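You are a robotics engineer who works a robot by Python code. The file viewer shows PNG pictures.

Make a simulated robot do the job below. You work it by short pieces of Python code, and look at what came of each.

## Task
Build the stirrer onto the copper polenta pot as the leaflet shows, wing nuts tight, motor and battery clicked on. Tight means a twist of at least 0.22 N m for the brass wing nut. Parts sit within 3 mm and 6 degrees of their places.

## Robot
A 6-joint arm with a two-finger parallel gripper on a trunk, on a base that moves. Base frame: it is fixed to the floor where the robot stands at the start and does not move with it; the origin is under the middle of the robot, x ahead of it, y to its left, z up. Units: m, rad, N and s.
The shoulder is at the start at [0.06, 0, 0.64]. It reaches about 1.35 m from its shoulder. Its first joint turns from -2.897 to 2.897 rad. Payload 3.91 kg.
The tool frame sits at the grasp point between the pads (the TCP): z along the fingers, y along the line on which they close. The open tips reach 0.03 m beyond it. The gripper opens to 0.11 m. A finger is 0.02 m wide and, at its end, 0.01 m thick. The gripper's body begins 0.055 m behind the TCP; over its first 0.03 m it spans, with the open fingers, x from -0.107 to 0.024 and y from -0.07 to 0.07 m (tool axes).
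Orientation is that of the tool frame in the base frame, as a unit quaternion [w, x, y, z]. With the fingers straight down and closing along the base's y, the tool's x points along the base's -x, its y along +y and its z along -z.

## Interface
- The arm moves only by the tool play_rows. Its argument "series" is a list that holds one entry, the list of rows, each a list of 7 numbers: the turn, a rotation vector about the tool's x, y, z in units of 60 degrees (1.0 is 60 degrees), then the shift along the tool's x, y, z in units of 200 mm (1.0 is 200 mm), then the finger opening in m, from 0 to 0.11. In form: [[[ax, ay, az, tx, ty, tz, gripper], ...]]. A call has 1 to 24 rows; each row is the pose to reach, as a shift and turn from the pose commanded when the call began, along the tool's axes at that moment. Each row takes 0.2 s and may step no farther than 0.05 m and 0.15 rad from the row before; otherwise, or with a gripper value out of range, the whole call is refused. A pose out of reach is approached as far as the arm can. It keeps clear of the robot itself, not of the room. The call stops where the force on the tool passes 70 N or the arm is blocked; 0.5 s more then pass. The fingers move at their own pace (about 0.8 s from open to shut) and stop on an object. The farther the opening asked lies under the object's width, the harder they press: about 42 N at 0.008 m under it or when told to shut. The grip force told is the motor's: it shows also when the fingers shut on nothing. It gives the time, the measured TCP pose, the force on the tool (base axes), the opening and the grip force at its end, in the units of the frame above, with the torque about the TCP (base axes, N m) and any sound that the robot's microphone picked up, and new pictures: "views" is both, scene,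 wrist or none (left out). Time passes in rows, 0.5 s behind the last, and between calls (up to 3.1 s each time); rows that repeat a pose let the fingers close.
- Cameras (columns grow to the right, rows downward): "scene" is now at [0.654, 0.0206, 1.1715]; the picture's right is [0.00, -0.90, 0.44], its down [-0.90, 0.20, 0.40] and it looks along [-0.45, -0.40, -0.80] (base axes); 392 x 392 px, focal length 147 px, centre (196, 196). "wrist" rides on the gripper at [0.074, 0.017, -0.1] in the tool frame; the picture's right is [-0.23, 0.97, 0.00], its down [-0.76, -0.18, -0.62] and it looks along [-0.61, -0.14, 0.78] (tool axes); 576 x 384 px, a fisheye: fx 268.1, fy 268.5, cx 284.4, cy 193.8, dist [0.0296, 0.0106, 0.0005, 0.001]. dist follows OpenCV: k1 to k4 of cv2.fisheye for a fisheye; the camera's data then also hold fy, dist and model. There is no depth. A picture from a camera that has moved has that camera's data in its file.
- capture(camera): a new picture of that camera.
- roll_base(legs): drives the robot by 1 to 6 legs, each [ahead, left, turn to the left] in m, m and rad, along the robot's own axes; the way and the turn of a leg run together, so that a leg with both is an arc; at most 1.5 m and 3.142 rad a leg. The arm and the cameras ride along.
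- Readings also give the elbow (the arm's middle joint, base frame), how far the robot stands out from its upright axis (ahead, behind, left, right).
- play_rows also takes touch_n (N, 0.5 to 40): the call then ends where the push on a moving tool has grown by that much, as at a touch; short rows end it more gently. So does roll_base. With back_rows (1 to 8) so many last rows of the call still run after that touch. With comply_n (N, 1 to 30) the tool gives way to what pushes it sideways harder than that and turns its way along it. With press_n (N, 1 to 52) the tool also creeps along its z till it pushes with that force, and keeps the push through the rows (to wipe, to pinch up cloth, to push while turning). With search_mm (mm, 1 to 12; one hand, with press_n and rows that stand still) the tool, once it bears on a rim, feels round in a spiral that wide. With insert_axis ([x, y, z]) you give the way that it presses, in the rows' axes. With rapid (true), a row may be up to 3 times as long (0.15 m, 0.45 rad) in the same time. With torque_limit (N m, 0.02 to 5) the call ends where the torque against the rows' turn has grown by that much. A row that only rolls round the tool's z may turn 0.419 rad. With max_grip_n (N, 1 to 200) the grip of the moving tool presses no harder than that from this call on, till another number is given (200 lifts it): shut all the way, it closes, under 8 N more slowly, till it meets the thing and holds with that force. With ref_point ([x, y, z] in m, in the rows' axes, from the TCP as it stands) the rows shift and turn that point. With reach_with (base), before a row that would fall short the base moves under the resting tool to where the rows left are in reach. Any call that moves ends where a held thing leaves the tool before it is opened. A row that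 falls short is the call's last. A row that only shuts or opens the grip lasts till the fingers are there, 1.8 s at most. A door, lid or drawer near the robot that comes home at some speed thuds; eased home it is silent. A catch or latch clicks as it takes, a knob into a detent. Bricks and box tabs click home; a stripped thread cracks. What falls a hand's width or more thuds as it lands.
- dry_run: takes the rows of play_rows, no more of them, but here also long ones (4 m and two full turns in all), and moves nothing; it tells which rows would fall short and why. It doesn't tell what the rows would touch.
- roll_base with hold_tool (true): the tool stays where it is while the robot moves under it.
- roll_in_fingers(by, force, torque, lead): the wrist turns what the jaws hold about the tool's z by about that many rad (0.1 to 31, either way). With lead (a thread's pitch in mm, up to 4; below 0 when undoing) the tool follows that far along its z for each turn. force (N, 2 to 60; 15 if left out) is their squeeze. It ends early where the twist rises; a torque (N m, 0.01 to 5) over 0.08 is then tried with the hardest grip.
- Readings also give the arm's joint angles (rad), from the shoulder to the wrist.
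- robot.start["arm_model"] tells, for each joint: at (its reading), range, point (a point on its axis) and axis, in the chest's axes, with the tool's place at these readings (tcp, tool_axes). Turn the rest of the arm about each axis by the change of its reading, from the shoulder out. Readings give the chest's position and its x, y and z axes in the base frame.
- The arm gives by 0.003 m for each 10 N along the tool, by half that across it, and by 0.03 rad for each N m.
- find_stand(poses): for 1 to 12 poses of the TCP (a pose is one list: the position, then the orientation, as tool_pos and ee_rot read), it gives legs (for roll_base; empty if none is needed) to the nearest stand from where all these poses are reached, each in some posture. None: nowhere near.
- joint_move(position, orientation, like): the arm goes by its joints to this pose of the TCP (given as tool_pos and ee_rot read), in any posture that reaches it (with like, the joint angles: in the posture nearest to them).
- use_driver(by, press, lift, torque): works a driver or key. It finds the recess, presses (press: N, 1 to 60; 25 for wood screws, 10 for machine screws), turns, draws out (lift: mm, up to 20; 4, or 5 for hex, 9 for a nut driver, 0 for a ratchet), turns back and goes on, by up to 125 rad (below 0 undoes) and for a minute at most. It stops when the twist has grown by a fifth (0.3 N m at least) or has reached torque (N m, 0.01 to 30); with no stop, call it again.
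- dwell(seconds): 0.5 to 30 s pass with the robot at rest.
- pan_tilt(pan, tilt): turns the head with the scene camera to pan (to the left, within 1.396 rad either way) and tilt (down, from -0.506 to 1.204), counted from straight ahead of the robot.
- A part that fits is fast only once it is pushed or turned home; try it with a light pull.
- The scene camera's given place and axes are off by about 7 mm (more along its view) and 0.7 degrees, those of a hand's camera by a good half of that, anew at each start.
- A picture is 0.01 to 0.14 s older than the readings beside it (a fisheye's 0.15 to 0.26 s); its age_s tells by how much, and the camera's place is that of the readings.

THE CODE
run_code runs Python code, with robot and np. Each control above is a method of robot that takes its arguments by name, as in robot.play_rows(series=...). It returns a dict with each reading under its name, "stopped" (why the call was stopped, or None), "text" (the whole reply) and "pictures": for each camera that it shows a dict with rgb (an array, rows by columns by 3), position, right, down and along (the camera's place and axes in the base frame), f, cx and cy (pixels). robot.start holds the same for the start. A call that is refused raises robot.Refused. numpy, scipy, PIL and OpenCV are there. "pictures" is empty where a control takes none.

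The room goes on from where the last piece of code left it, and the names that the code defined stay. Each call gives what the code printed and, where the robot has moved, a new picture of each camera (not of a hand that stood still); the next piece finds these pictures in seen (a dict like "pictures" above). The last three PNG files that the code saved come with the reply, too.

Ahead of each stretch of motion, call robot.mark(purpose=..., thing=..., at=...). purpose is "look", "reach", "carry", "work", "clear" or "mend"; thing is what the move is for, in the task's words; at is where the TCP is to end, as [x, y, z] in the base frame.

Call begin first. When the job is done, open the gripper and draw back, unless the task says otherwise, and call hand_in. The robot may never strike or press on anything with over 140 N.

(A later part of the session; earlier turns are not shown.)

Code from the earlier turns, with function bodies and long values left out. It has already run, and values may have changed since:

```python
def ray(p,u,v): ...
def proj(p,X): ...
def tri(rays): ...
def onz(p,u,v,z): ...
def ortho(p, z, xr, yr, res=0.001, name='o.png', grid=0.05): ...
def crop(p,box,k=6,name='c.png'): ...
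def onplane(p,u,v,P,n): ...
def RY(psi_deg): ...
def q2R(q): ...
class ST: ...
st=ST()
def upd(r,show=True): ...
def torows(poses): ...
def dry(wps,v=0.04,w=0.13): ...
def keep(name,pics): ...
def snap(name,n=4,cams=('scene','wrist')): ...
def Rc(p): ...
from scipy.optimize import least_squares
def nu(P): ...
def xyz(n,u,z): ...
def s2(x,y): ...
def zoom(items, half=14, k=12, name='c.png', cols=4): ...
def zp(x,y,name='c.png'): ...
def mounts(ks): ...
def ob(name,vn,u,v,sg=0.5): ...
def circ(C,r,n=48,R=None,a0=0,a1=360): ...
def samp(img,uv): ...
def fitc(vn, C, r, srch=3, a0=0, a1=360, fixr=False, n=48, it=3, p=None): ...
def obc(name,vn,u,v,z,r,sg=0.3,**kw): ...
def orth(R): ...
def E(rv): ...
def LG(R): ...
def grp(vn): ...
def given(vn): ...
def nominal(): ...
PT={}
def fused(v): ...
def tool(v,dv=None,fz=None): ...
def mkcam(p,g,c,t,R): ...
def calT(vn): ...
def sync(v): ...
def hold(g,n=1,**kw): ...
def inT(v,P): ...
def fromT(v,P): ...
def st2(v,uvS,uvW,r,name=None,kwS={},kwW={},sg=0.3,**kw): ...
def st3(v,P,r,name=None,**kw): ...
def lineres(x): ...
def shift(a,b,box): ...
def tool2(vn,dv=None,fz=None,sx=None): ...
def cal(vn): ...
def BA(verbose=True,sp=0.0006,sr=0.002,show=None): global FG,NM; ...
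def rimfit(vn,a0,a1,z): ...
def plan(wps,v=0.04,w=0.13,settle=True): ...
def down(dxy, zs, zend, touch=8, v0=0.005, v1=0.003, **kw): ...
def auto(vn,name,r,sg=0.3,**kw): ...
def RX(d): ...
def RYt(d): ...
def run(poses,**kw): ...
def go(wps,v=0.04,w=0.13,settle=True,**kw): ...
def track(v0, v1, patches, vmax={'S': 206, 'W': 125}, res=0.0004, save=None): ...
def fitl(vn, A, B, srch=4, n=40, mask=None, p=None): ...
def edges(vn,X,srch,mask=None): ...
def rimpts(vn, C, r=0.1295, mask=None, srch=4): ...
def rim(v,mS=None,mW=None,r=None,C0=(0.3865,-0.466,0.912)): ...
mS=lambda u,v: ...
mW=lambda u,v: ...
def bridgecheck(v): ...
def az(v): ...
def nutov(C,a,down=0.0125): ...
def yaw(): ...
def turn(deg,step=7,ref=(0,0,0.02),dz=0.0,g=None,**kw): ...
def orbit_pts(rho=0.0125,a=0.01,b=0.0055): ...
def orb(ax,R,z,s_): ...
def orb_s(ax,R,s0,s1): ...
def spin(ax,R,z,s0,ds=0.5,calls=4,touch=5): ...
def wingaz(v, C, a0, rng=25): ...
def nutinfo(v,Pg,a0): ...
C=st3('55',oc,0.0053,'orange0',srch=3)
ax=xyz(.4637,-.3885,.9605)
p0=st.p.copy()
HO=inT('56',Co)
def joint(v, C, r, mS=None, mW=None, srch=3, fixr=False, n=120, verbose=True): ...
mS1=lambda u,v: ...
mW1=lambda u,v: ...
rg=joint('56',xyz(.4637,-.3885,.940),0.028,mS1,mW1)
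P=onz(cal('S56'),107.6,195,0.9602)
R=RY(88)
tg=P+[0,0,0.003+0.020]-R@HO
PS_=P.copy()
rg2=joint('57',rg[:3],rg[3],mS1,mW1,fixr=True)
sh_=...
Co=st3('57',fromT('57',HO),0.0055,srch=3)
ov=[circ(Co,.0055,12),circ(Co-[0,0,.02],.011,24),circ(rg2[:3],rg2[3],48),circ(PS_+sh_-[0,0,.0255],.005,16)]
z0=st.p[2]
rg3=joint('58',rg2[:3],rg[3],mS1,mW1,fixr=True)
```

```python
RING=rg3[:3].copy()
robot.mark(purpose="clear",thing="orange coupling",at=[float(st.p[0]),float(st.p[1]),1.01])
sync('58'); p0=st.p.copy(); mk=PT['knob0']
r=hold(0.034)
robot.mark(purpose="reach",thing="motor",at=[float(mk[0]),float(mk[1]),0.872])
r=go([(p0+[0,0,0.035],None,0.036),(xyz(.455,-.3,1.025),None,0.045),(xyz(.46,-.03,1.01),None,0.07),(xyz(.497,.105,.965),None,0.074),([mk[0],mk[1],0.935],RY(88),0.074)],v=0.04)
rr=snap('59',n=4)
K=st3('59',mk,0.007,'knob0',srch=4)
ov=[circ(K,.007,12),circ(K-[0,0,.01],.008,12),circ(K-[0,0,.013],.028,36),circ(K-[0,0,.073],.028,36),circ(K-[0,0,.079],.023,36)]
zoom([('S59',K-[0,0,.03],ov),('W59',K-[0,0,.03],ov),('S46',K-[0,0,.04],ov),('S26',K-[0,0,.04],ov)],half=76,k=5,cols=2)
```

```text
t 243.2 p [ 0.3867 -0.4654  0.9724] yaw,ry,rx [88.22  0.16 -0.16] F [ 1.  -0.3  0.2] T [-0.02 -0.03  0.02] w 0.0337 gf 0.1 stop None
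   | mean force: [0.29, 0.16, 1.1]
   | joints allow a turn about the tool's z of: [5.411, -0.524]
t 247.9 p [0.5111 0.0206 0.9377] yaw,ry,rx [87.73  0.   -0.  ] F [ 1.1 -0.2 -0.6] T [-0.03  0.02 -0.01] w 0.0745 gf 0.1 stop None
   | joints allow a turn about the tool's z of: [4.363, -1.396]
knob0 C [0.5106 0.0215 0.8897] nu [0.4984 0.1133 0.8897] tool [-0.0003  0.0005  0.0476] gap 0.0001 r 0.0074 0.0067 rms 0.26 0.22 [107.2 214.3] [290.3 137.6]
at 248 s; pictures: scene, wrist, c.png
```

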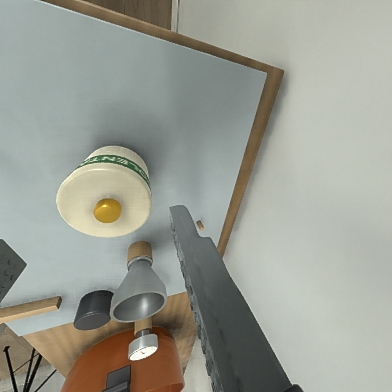

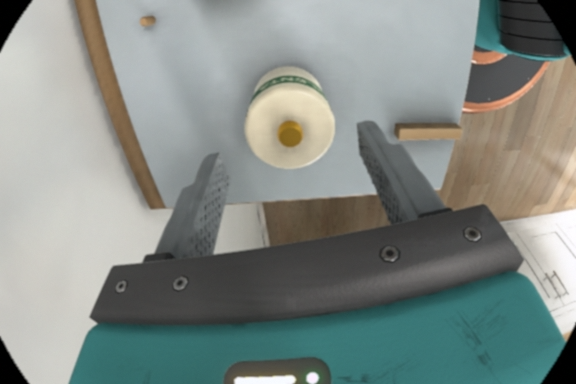

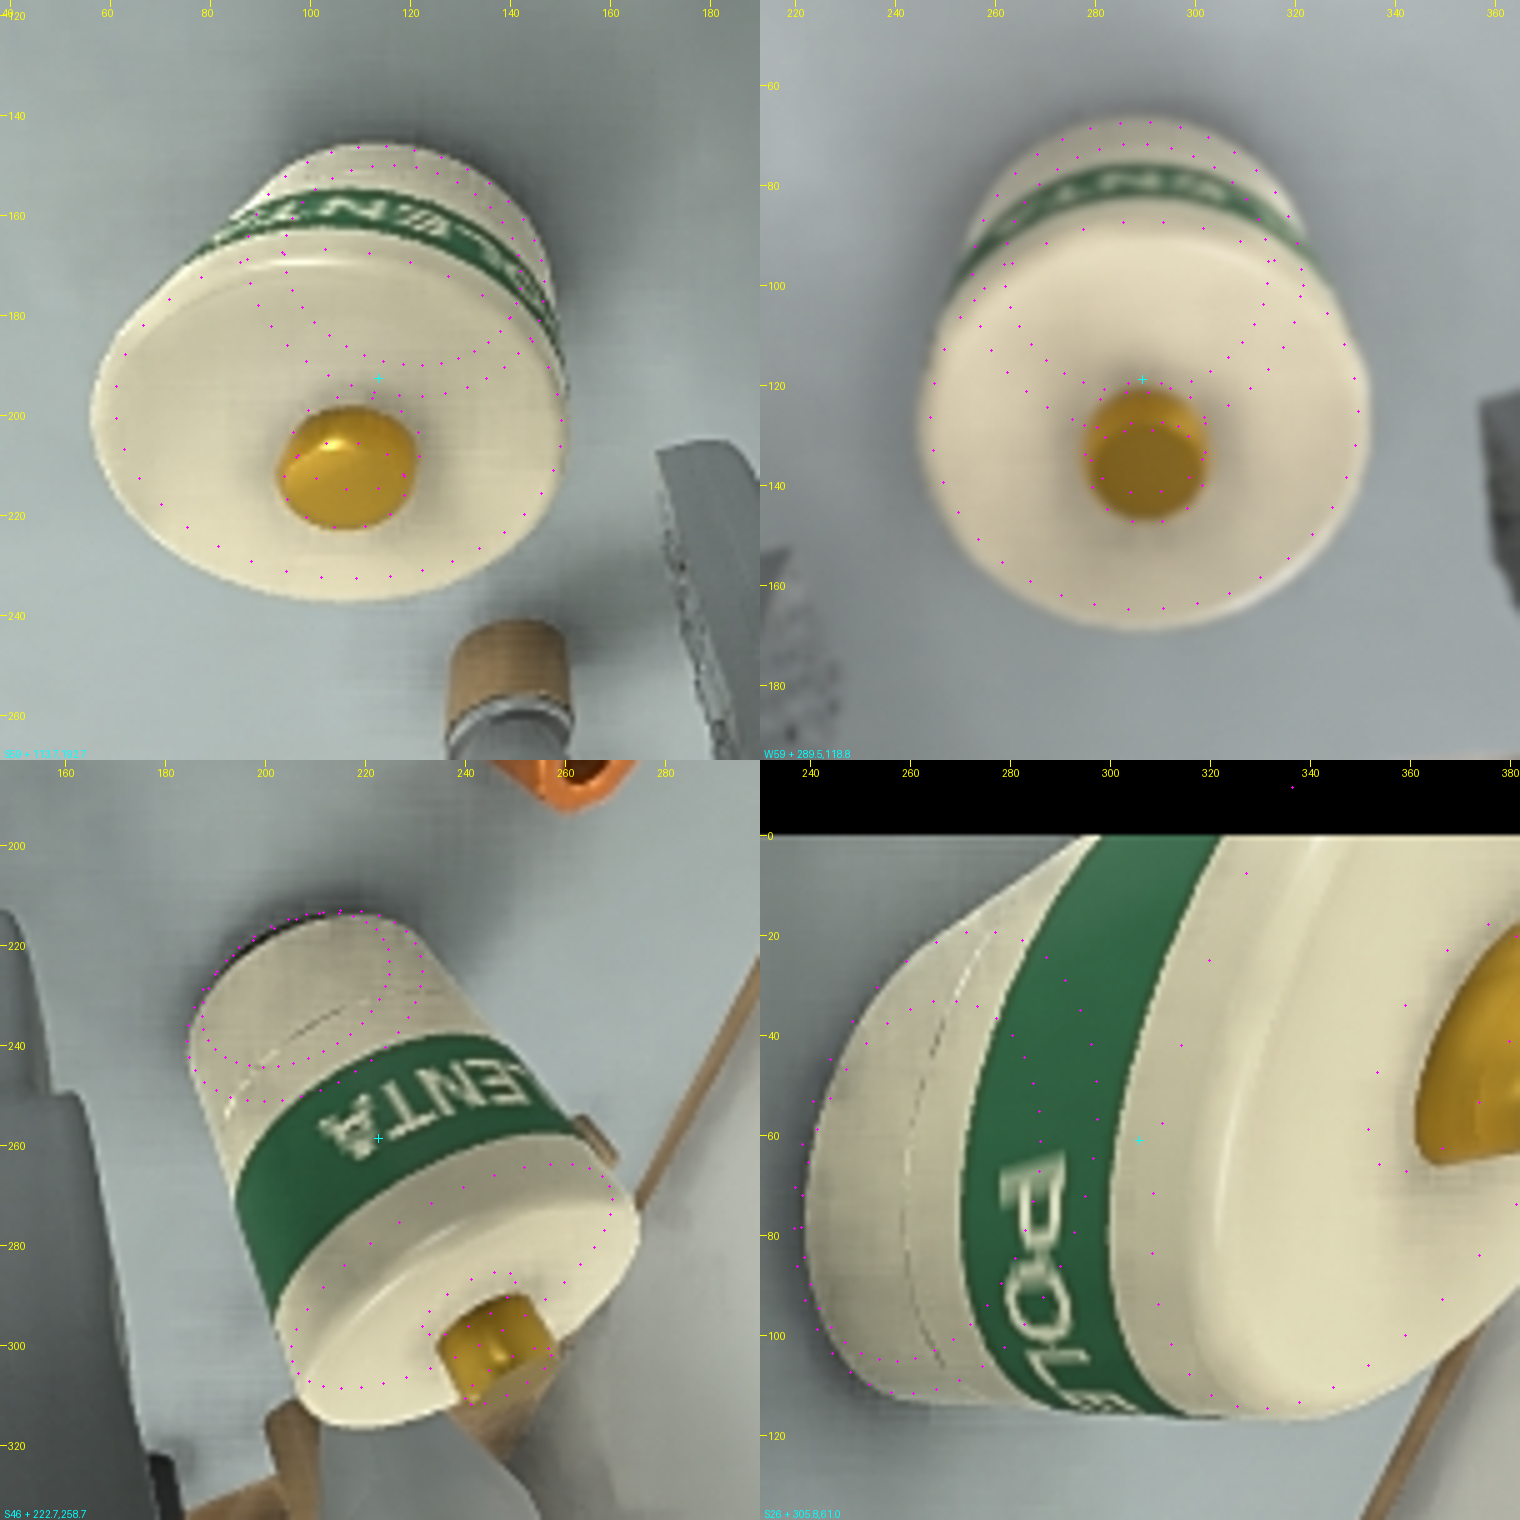

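```python
auto('S59','funnel0',.0255,srch=3)
sync('59')
r=go([([K[0],K[1],K[2]-0.010],RY(88),0.072)],v=0.022,settle=False)
r=hold(0.04)
rr=snap('60',n=3)
assert 0.053<st.w<0.06
robot.mark(purpose="carry",thing="motor",at=[float(RING[0]),float(RING[1]),1.004])
sync('60'); p0=st.p.copy(); ZG=p0[2]-0.811
r=go([(p0+[0,0,0.07],None,None),(xyz(.485,.09,1.01),None,None),(xyz(.452,-.03,1.045),None,None),(xyz(.455,-.3,1.055),None,None),([RING[0],RING[1],0.9605+0.008+ZG],RY(88),None)],v=0.038)
rr=snap('61',n=4)
```

```text
funnel0 S59 d [-1.37  0.56] r 0.0259 rms 0.15
t 249.3 p [0.5099 0.0212 0.8786] yaw,ry,rx [88.22  0.16  0.  ] F [-0.8 -0.7 -0.5] T [-0.02  0.   -0.01] w 0.0715 gf 0.1 stop None
   | joints allow a turn about the tool's z of: [4.363, -1.396]
t 249.9 p [0.5098 0.0213 0.8786] yaw,ry,rx [88.22  0.24  0.08] F [ 0.4 -0.9 -0.4] T [ 0.02 -0.03 -0.01] w 0.0567 gf 42.0 stop None
   | mean force: [-0.1, -0.16, 0.21]
   | joints allow a turn about the tool's z of: [4.363, -1.396]
t 255.1 p [ 0.3863 -0.4645  1.0358] yaw,ry,rx [87.89 -0.24  0.08] F [-1. -1. -3.] T [ 0.   -0.02  0.  ] w 0.0567 gf 42.2 stop None
   | joints allow a turn about the tool's z of: [5.411, -0.524]
at 255 s; pictures: scene, wrist
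```

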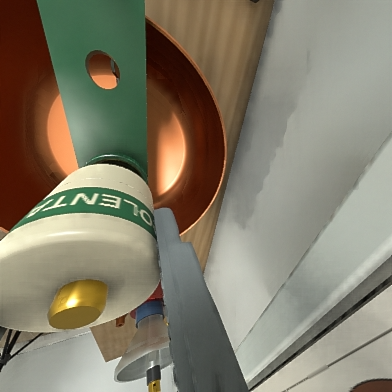

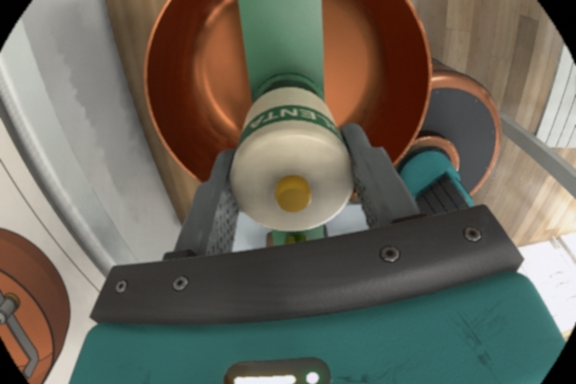

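```python
mS2=lambda u,v:(v<182)&(u>70)&(u<146); mW2=lambda u,v:(v<102)
MB=joint('61',fromT('61',[0,0,ZG-0.0065]),0.028,mS2,mW2,srch=3,fixr=True); HM=inT('61',MB[:3])
MBand=joint('61',fromT('61',[0,0,ZG-0.040]),0.0286,lambda u,v:(v<215)&(u>45)&(u<150),lambda u,v:v<122,srch=5,fixr=True)
rgA=joint('61',RING,0.0277,lambda u,v:v<167,lambda u,v:v<88,srch=3,fixr=True)
mSr=lambda u,v:(u>155)&(v<225); mWr=lambda u,v:(v<175)&((u<200)|(u>385))
r56=rim('56',mSr,mWr,r=.1295); r57=rim('57',mSr,mWr,r=.1295); r61=rim('61',mSr,mWr,r=.1295)
print('ring-rim',(rg-r56)[:3],(rg2-r57)[:3],(rgA-r61)[:3]); print('d',(rgA-MB)[:3],(r61+(rg2-r57)-MB)[:3])
ov=[circ(MB[:3],.028,48),circ(rgA[:3],.0277,48),circ(MBand[:3],.0286,48)]
zoom([('S61',(108,190),ov),('W61',(288,110),ov)],half=56,k=7)
```

```text
joint 61 [ 0.3867 -0.4633  0.9711  0.028 ] [ 0.464  -0.3859  0.9711] tool [-0.001   0.0002  0.0645] med 0.15 [33, 33]
joint 61 [ 0.3864 -0.4634  1.0067  0.0286] [ 0.4637 -0.386   1.0067] tool [-0.0011  0.0003  0.0289] med 0.11 [34, 31]
joint 61 [ 0.3865 -0.4661  0.9391  0.0277] [ 0.4643 -0.3887  0.9391] tool [0.0018 0.0004 0.0965] med 0.2 [30, 34]
rim 56 [ 0.3863 -0.4654  0.9107  0.1295] [ 0.464  -0.388   0.9107] med 0.28 [76, 103]
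rim 57 [ 0.386  -0.4666  0.9104  0.1295] [ 0.4639 -0.3893  0.9104] med 0.28 [64, 92]
rim 61 [ 0.3855 -0.4657  0.9111  0.1295] [ 0.4633 -0.3885  0.9111] med 0.31 [77, 103]
ring-rim [0.0005 0.0007 0.0315] [0.0006 0.0013 0.0295] [ 0.0009 -0.0004  0.028 ]
d [-0.0002 -0.0028 -0.032 ] [-0.0006 -0.0011 -0.0305]
at 255 s; pictures: c.png
```

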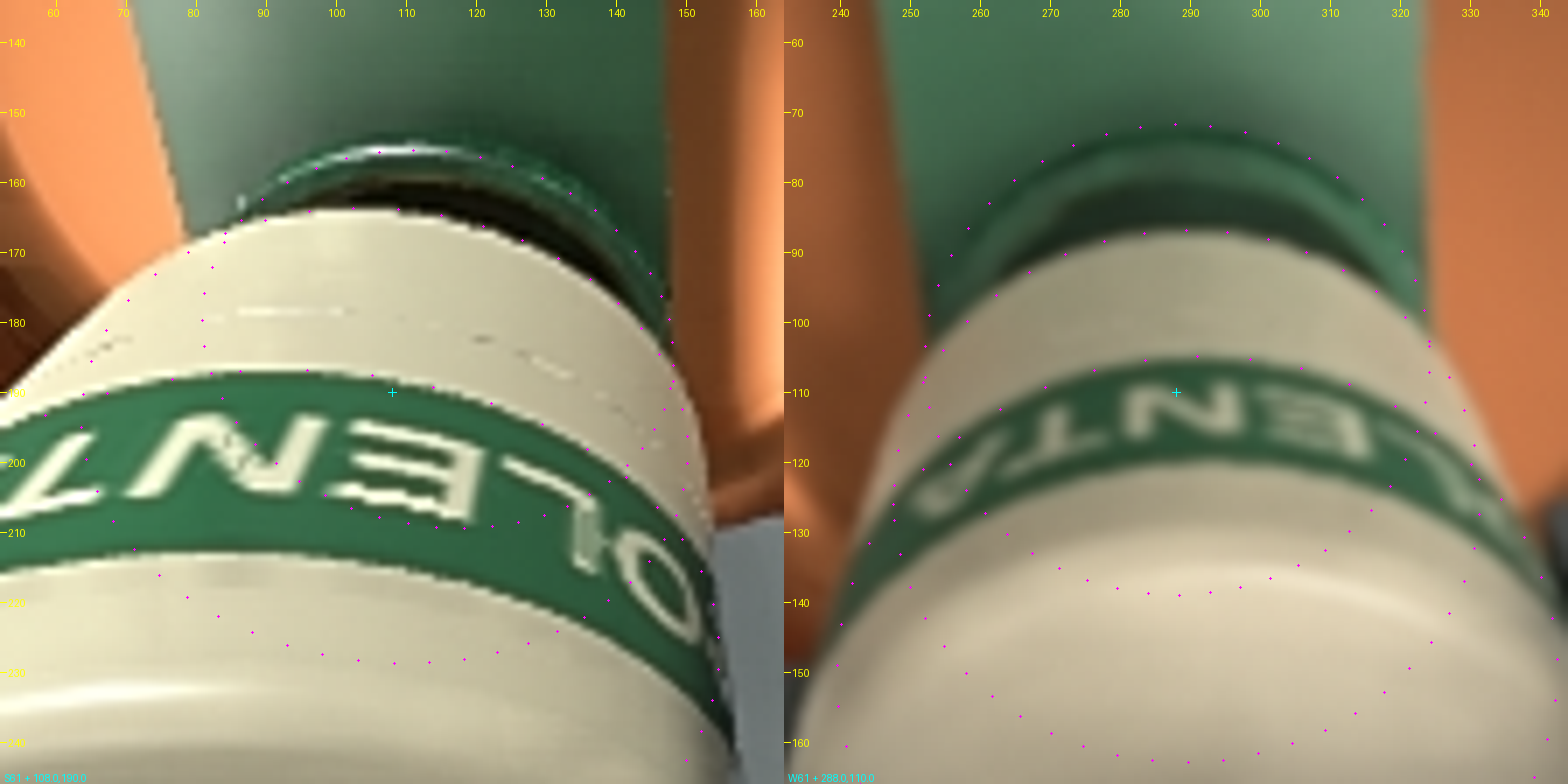

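```python
sync('61'); z0=st.p[2]; ZM0=z0
r=down(np.array([-0.0003,-0.0017]),z0-0.009,z0-0.034,touch=6,v0=0.002,v1=0.002); print(z0-st.p[2])
def motorcheck(v):
    MB=joint(v,fromT(v,HM),0.028,mS2,mW2,srch=2,fixr=True); rr_=rim(v,mSr,mWr,r=.1295); print('ring centre - motor base',rr_[:3]+[.0006,.0008,.0297]-MB[:3])
    ov=[circ(MB[:3],.028,48),circ(rr_[:3]+[.0006,.0008,.0237],.028,48)]
    zoom([('S'+v,(108,185),ov),('W'+v,(288,105),ov)],half=50,k=8)
rr=snap('62',n=4); motorcheck('62')
```

```text
t 258.9 p [ 0.3861 -0.4672  1.004 ] yaw,ry,rx [87.89 -0.24  0.08] F [0.7 0.1 0.9] T [-0.05  0.    0.01] w 0.0567 gf 42.0 stop None
   | joints allow a turn about the tool's z of: [5.411, -0.524]
0.03161496363820948
joint 62 [ 0.3862 -0.4653  0.9402  0.028 ] [ 0.4639 -0.388   0.9402] tool [-0.0011  0.0002  0.0643] med 0.13 [33, 33]
rim 62 [ 0.3866 -0.4663  0.9107  0.1295] [ 0.4644 -0.3889  0.9107] med 0.22 [65, 93]
ring centre - motor base [ 0.001  -0.0002  0.0002]
at 259 s; pictures: scene, wrist, c.png
```

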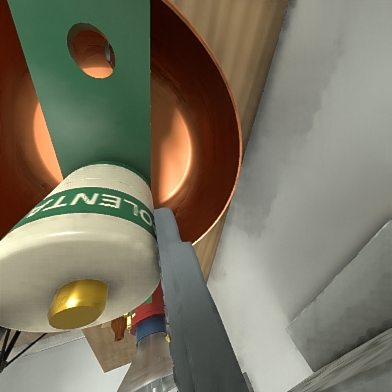

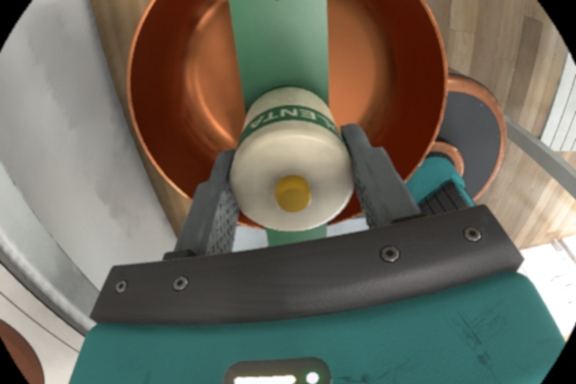

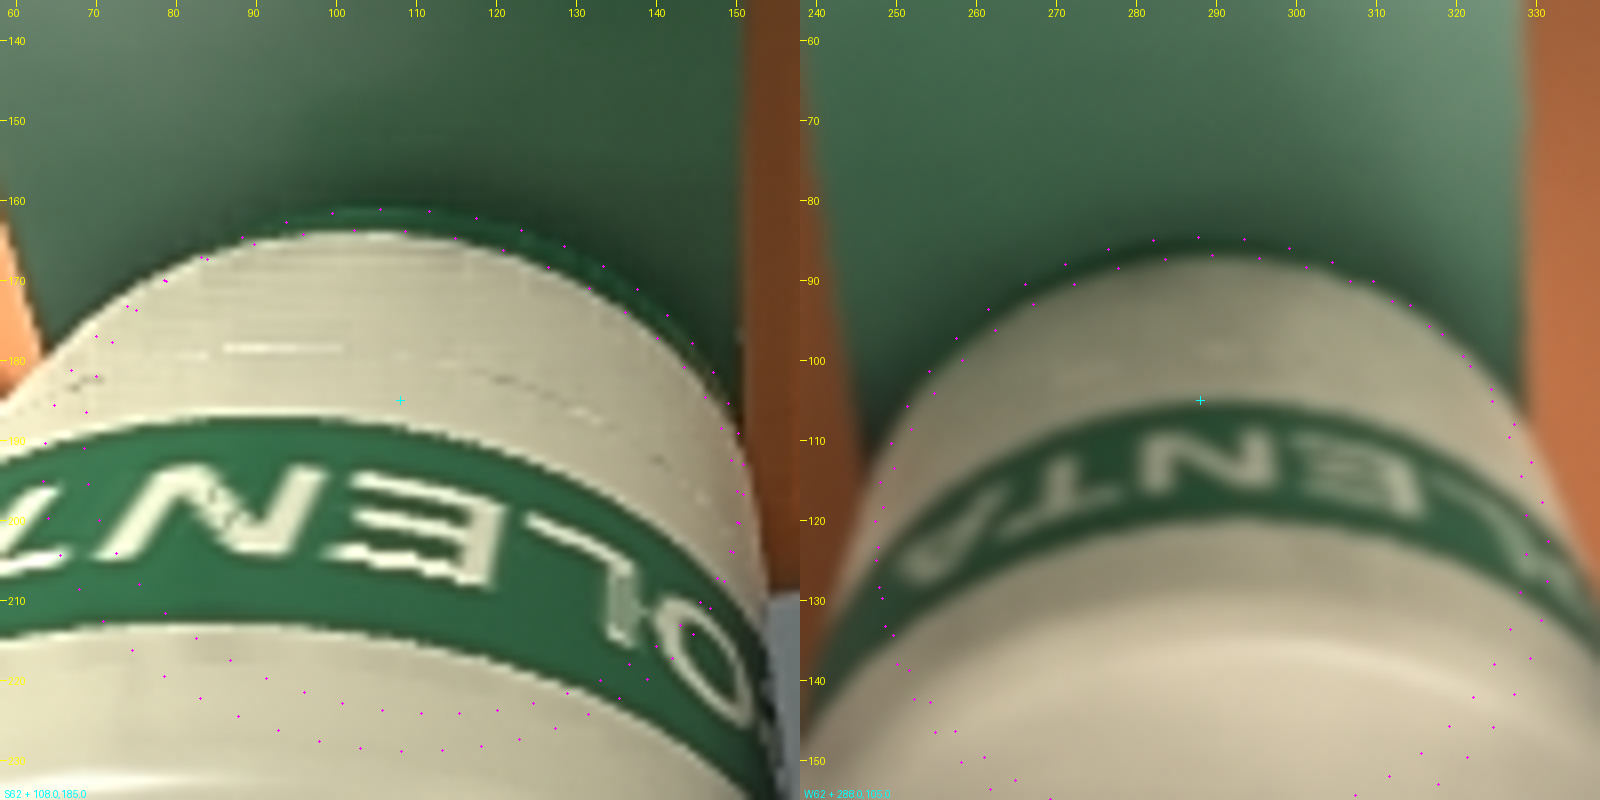

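```python
robot.mark(purpose="work",thing="motor",at=[float(x) for x in st.p])
r=hold(st.g,n=5,press_n=25)
rr=snap('63',n=4); motorcheck('63')
```

```text
t 260.1 p [ 0.3852 -0.4649  1.0037] yaw,ry,rx [87.89 -0.16 -0.  ] F [ 6.7 -1.2 20.4] T [0.06 0.2  0.04] w 0.0565 gf 41.6 stop None
   | mean force: [5.1, -1.62, 15.76]
   | joints allow a turn about the tool's z of: [5.411, -0.524]
   | heard: snap
joint 63 [ 0.3861 -0.4649  0.9388  0.028 ] [ 0.4637 -0.3875  0.9388] tool [-0.0011  0.0003  0.0641] med 0.13 [33, 33]
rim 63 [ 0.386  -0.4658  0.9107  0.1295] [ 0.4637 -0.3885  0.9107] med 0.22 [66, 92]
ring centre - motor base [ 0.0005 -0.0002  0.0015]
at 260 s; pictures: scene, wrist, c.png
```

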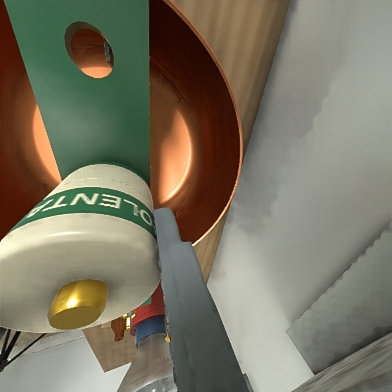

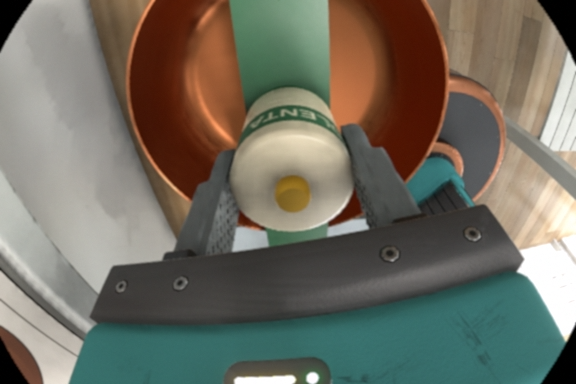

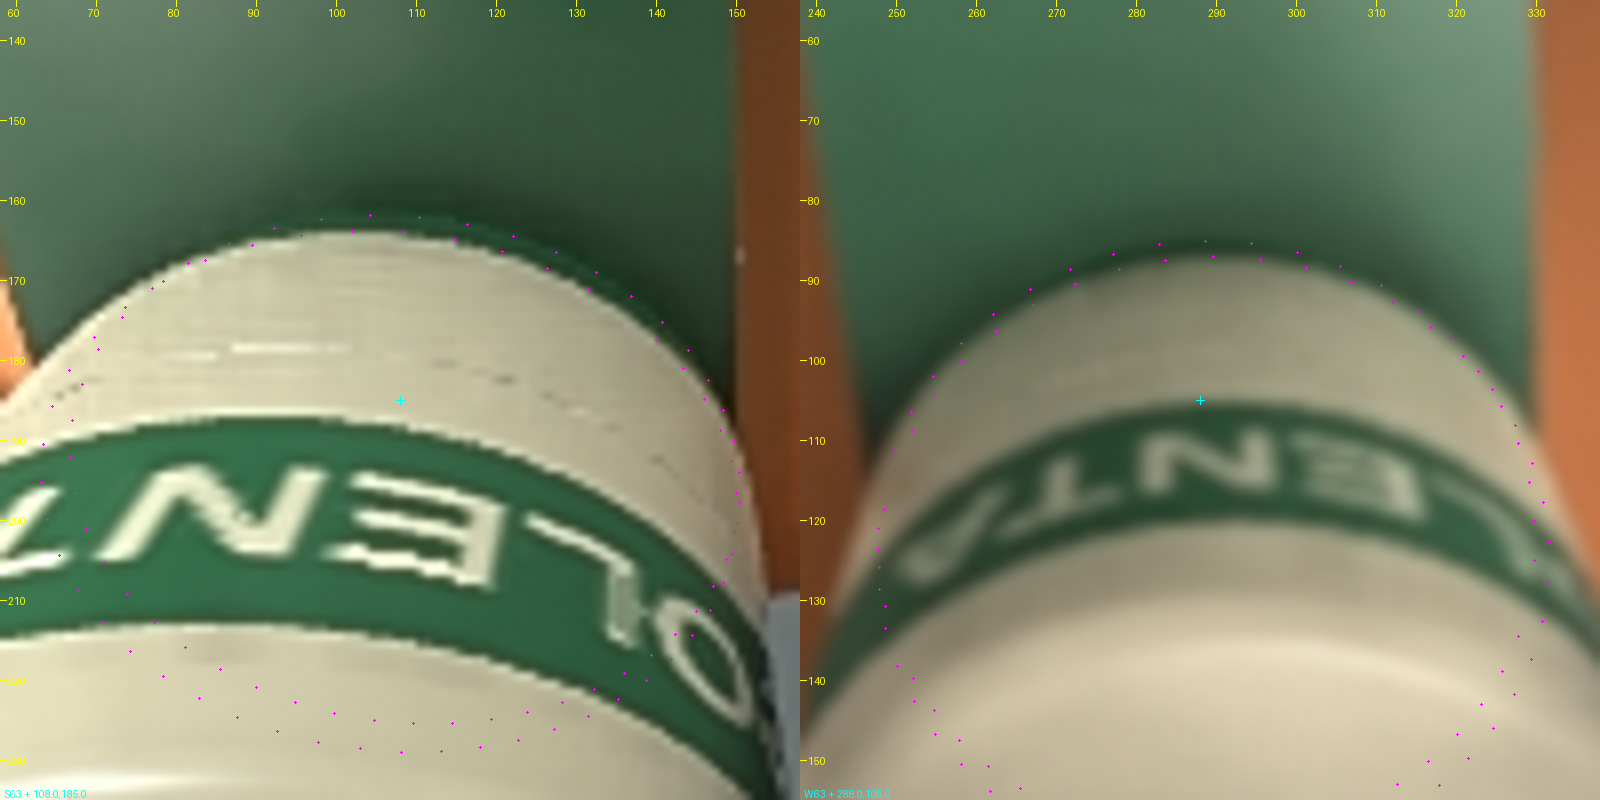

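```python
def lift(dz,n=2,h=2):
    rows=[[0,0,0,0,0,-dz*min(1,(i+1)/n)/0.2,float(st.g)] for i in range(n+h)]
    return upd(robot.play_rows(series=[rows]))
def meanf(): return st.r.get('mean force',st.r['ft_force'])
zs=st.p[2]
r=lift(0.005); f1=st.f[2]
k=max((20.4-f1)/0.005,2000); print('stiffness',k)
r=lift(float(np.clip((f1+8)/k,0,0.005))); print('rise',st.p[2]-zs)
```

```text
t 261.0 p [ 0.3852 -0.4649  1.0037] yaw,ry,rx [87.89 -0.16 -0.  ] F [ 5.   0.4 11.6] T [ 0.01  0.15 -0.06] w 0.0565 gf 41.8 stop None
   | mean force: [5.19, -0.28, 11.24]
   | joints allow a turn about the tool's z of: [5.411, -0.524]
stiffness 2000
t 261.9 p [ 0.3852 -0.4649  1.0037] yaw,ry,rx [87.89 -0.16 -0.  ] F [ 5.1  0.2 -1.7] T [-0.05  0.15  0.02] w 0.0565 gf 42.7 stop None
   | mean force: [4.63, 0.19, -1.38]
   | joints allow a turn about the tool's z of: [5.411, -0.524]
rise 0.0
at 262 s; pictures: scene, wrist
```

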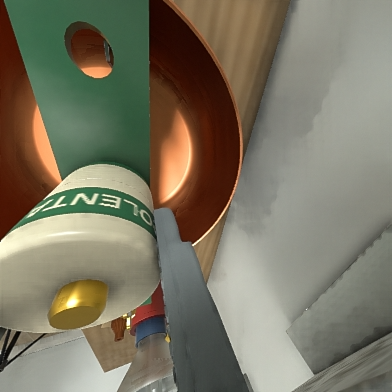

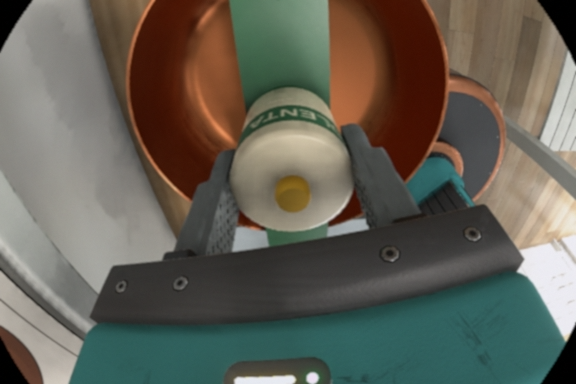

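```python
r=lift(0.0022,n=1); print('rise',st.p[2]-zs)
for k,uv in {'S23':(83,22),'S35':(158,48),'S39':(126,45),'S41':(80,15),'W39':(280,186),'W41':(308,193),'W23':(0,0)}.items():
    if uv!=(0,0): print(k,[nu(onz(cal(k),*uv,z)) for z in (.845,.855)])
zoom([('S59',(95,310)),('S35',(158,50)),('W39',(280,183)),('S17',(105,244))],half=40,k=5)
```

```text
t 262.6 p [ 0.3852 -0.4649  1.0037] yaw,ry,rx [87.73 -0.17  0.16] F [ 5.2  0.  -6. ] T [-0.06  0.1  -0.05] w 0.0565 gf 41.5 stop None
   | mean force: [4.84, 0.09, -6.41]
   | joints allow a turn about the tool's z of: [5.411, -0.524]
rise 0.0
S23 [array([ 0.4441, -0.1125,  0.845 ]), array([ 0.4461, -0.1154,  0.855 ])]
S35 [array([ 0.4379, -0.1147,  0.845 ]), array([ 0.4384, -0.1174,  0.855 ])]
S39 [array([ 0.4407, -0.1142,  0.845 ]), array([ 0.4412, -0.1165,  0.855 ])]
S41 [array([ 0.4424, -0.1177,  0.845 ]), array([ 0.4445, -0.1207,  0.855 ])]
W39 [array([ 0.4413, -0.1257,  0.845 ]), array([ 0.4405, -0.133 ,  0.855 ])]
W41 [array([ 0.4419, -0.1262,  0.845 ]), array([ 0.4424, -0.1341,  0.855 ])]
at 263 s; pictures: scene, wrist, c.png
```

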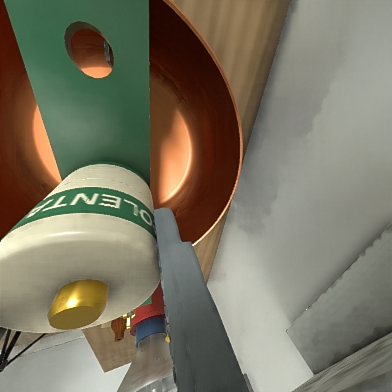

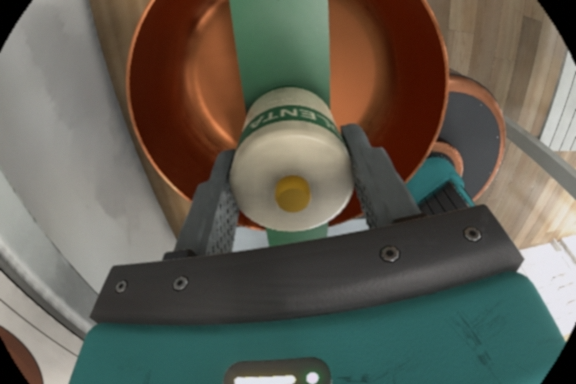

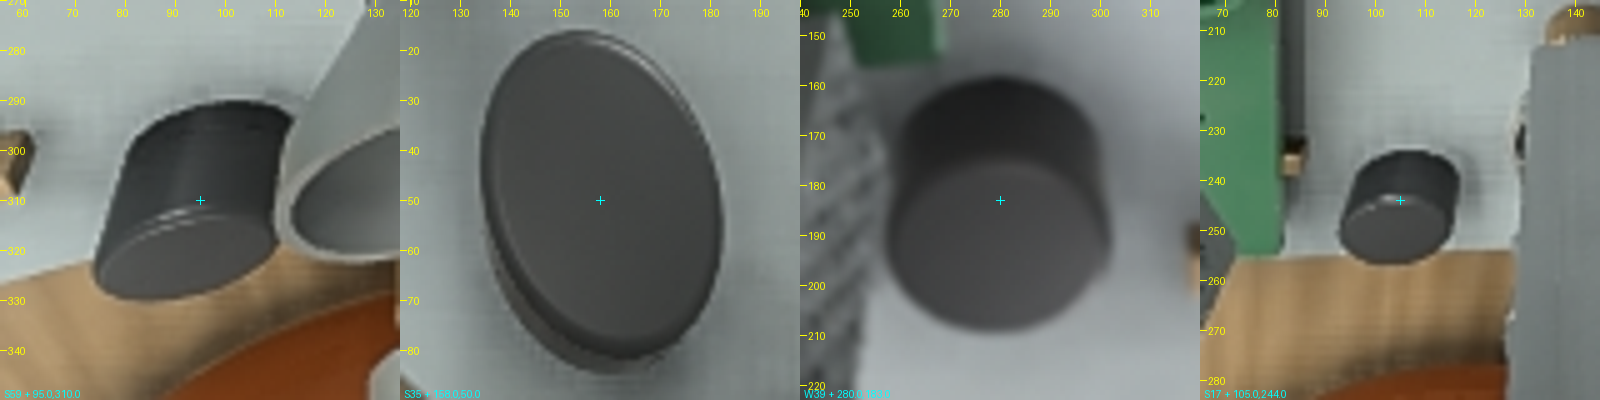

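```python
rr=snap('64',n=2); KM=st3('64',fromT('64',[-0.001,0,-0.0105]),0.007,srch=4)
robot.mark(purpose="clear",thing="motor",at=[float(st.p[0]),float(st.p[1]),1.06])
r=hold(0.07); p0=st.p.copy(); bt=xyz(.441,-.114,.848)
r=go([(p0+[-0.001,0,0.065],None,0.07)],v=0.03)
rr=snap('65',n=4); KM=st3('65',KM,0.007,'knob1',srch=4)
MT=joint('65',KM-[0,0,.009],0.0283,lambda u,v:(v>215)&(u>62)&(u<160),lambda u,v:v>135,srch=4)
robot.mark(purpose="reach",thing="battery",at=[float(bt[0]),float(bt[1]),0.856])
r=go([(xyz(.452,-.28,1.06),RY(80),None),(xyz(.441,-.125,.985),RY(66),0.064),(bt+[0,0,0.06],RY(65),0.062)],v=0.036)
rr=snap('66',n=4)
BT=joint('66',bt,0.023,None,None,srch=6)
ov=[circ(BT[:3],BT[3],36),circ([*BT[:2],0.811],BT[3],36)]
zoom([('S66',BT[:3],ov),('W66',BT[:3],ov),('S65',KM,[circ(MT[:3],MT[3],36),circ(KM,.007,12)]),('W65',KM,[circ(MT[:3],MT[3],36),circ(KM,.007,12)])],half=66,k=6,cols=2)
```

```text
None C [ 0.386  -0.4651  1.0144] nu [ 0.4636 -0.3877  1.0144] tool [-0.0009  0.0002 -0.0114] gap 0.0 r 0.0069 0.0067 rms 0.21 0.2 [ 76.7 318.2] [293.3 200.9]
t 264.1 p [ 0.3854 -0.4649  1.0034] yaw,ry,rx [87.89  0.08  0.08] F [-0.3  0.2  0.1] T [-0.02 -0.02 -0.02] w 0.0705 gf 0.0 stop None
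   | mean force: [0.3, -0.49, -0.64]
   | joints allow a turn about the tool's z of: [5.411, -0.524]
t 265.3 p [ 0.3838 -0.4645  1.0699] yaw,ry,rx [87.89  0.08  0.08] F [-0.2 -1.8 -0.4] T [ 0.02 -0.02  0.01] w 0.0705 gf 0.1 stop None
   | joints allow a turn about the tool's z of: [5.411, -0.524]
knob1 C [ 0.3864 -0.465   1.0137] nu [ 0.464  -0.3876  1.0137] tool [-0.0006 -0.0019  0.0563] gap 0.0001 r 0.0071 0.0075 rms 0.33 0.15 [112.9 206. ] [286.4 132.8]
joint 65 [ 0.3865 -0.4644  1.0043  0.0294] [ 0.464  -0.387   1.0043] tool [-0.0011 -0.002   0.0656] med 0.16 [39, 53]
t 268.8 p [ 0.4145 -0.1934  0.9091] yaw,ry,rx [64.93 -0.25  0.03] F [ 0.5 -0.8  0.2] T [0.01 0.01 0.04] w 0.0636 gf 0.2 stop None
   | joints allow a turn about the tool's z of: [4.538, -1.222]
joint 66 [ 0.4129 -0.1952  0.8444  0.0234] [ 0.4414 -0.1175  0.8444] tool [0.003  0.0005 0.0647] med 0.2 [77, 84]
at 269 s; pictures: scene, wrist, c.png
```

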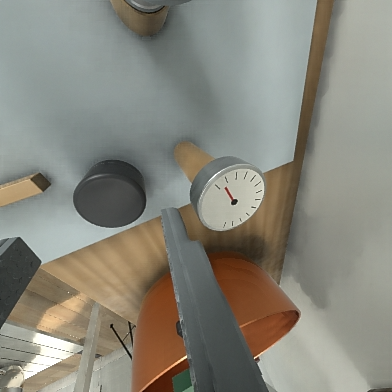

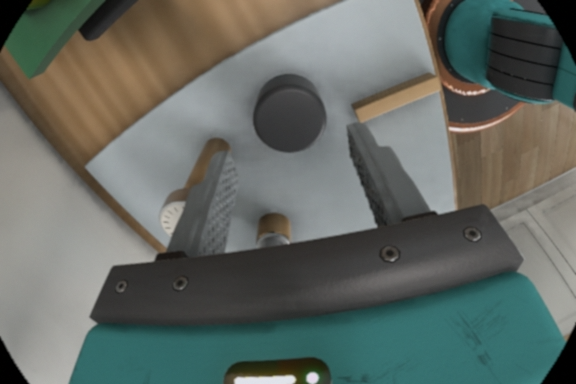

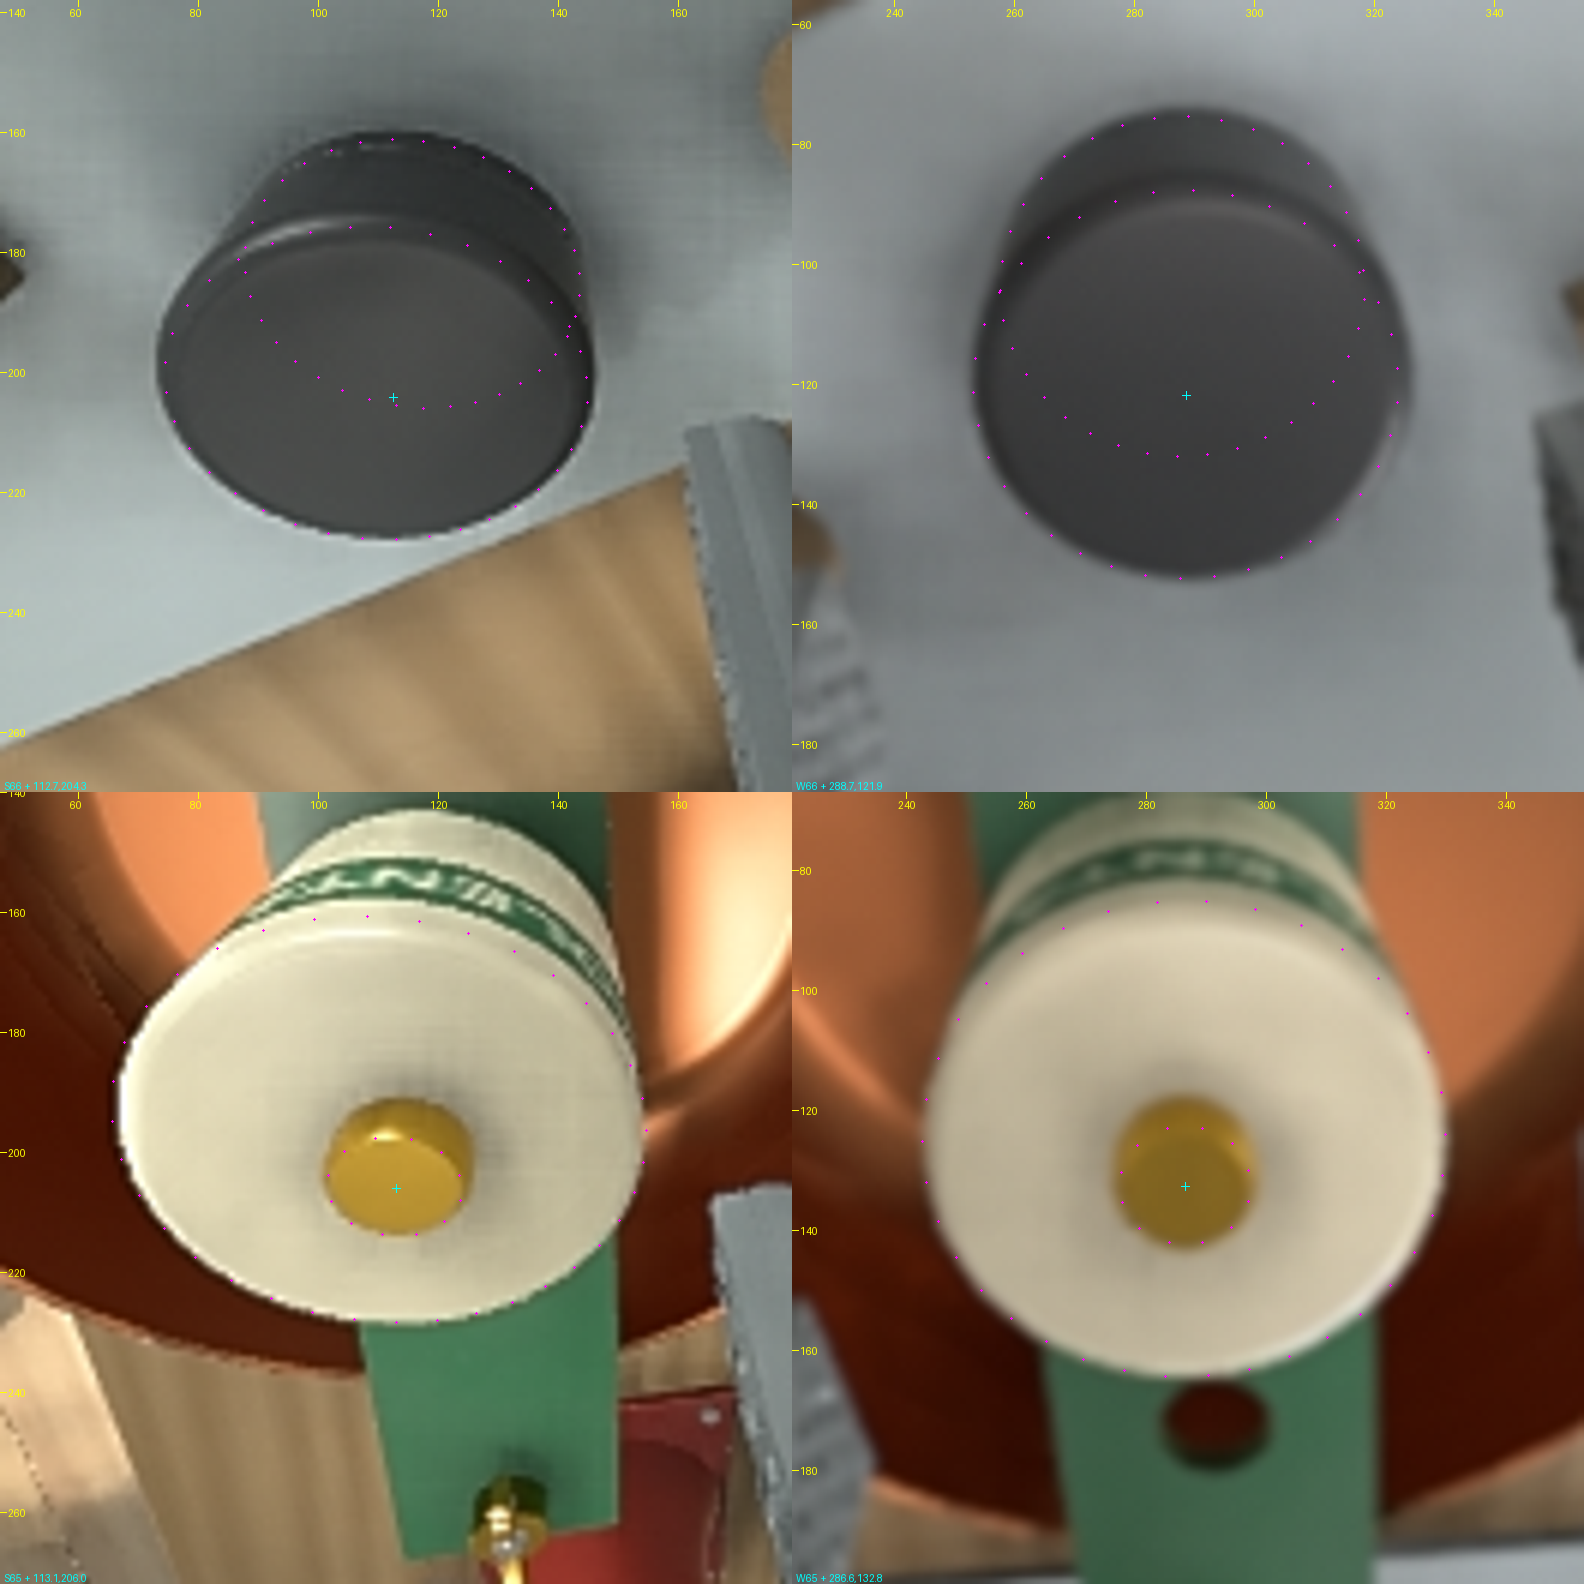

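```python
ob('thermo','S66',234.5,202,.5)
sync('66')
r=go([([BT[0],BT[1],0.89],RY(61),0.057),([BT[0],BT[1],0.857],RY(61),0.057)],v=0.016,settle=False)
r=hold(0.034)
rr=snap('67',n=3)
assert 0.044<st.w<0.051
robot.mark(purpose="carry",thing="battery",at=[float(KM[0]),float(KM[1]),1.053])
sync('67'); p0=st.p.copy(); ZG=p0[2]-0.811
r=go([(p0+[0,0,0.075],None,None),(xyz(.44,-.135,1.02),RY(72),None),(xyz(.45,-.28,1.085),RY(86),None),(xyz(.461,-.37,1.088),RY(88),None),([KM[0],KM[1],KM[2]+0.008+ZG],RY(88),None)],v=0.034)
rr=snap('68',n=4)
mS3=lambda u,v:(v<190)&(u>70)&(u<140); mW3=lambda u,v:(v<116)
BB=joint('68',fromT('68',[0,0,ZG-0.001]),0.024,mS3,mW3,srch=4,fixr=True); HBt=inT('68',BB[:3])
def band(v,C): return joint(v,C,0.0287,lambda u,v:(v<172)&(u>80)&(u<146),lambda u,v:v<96,srch=2.5,fixr=True)
b65=band('65',KM-[0,0,.0195]); b68=band('68',b65[:3]); K68=KM+(b68-b65)[:3]; print('d',K68-BB[:3])
ov=[circ(BB[:3],.024,48),circ(b68[:3],.0287,48)]
zoom([('S68',(108,190),ov),('W68',(288,110),ov),('S65',(108,190),[circ(b65[:3],.0287,48)]),('W65',(288,110),[circ(b65[:3],.0287,48)])],half=56,k=7,cols=2)
```

```text
t 270.2 p [ 0.4139 -0.1969  0.8573] yaw,ry,rx [61.08 -0.16 -0.04] F [-0.5 -0.4 -0.1] T [ 0.03  0.01 -0.02] w 0.0576 gf 0.0 stop None
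   | joints allow a turn about the tool's z of: [4.538, -1.396]
t 270.7 p [ 0.4139 -0.1968  0.8575] yaw,ry,rx [61.08 -0.16 -0.04] F [ 0.5 -0.4  1.1] T [ 0.   -0.03  0.03] w 0.0474 gf 42.1 stop None
   | mean force: [-0.07, 0.18, 0.33]
   | joints allow a turn about the tool's z of: [4.538, -1.396]
t 275.3 p [ 0.3868 -0.4645  1.0689] yaw,ry,rx [87.89  0.24  0.09] F [-0.5  0.3 -1.1] T [0.   0.01 0.  ] w 0.0474 gf 41.2 stop None
   | joints allow a turn about the tool's z of: [5.411, -0.524]
joint 68 [ 0.3864 -0.463   1.02    0.024 ] [ 0.4636 -0.3857  1.02  ] tool [-0.0013  0.0003  0.0483] med 0.13 [29, 34]
joint 65 [ 0.3864 -0.4647  0.9938  0.0287] [ 0.464  -0.3873  0.9938] tool [-0.0009 -0.002   0.0762] med 0.13 [32, 33]
joint 68 [ 0.3869 -0.4646  0.9954  0.0287] [ 0.4645 -0.3871  0.9954] tool [ 0.0003 -0.0005  0.0728] med 0.13 [28, 33]
d [ 0.0005 -0.0019 -0.0046]
at 275 s; pictures: scene, wrist, c.png
```

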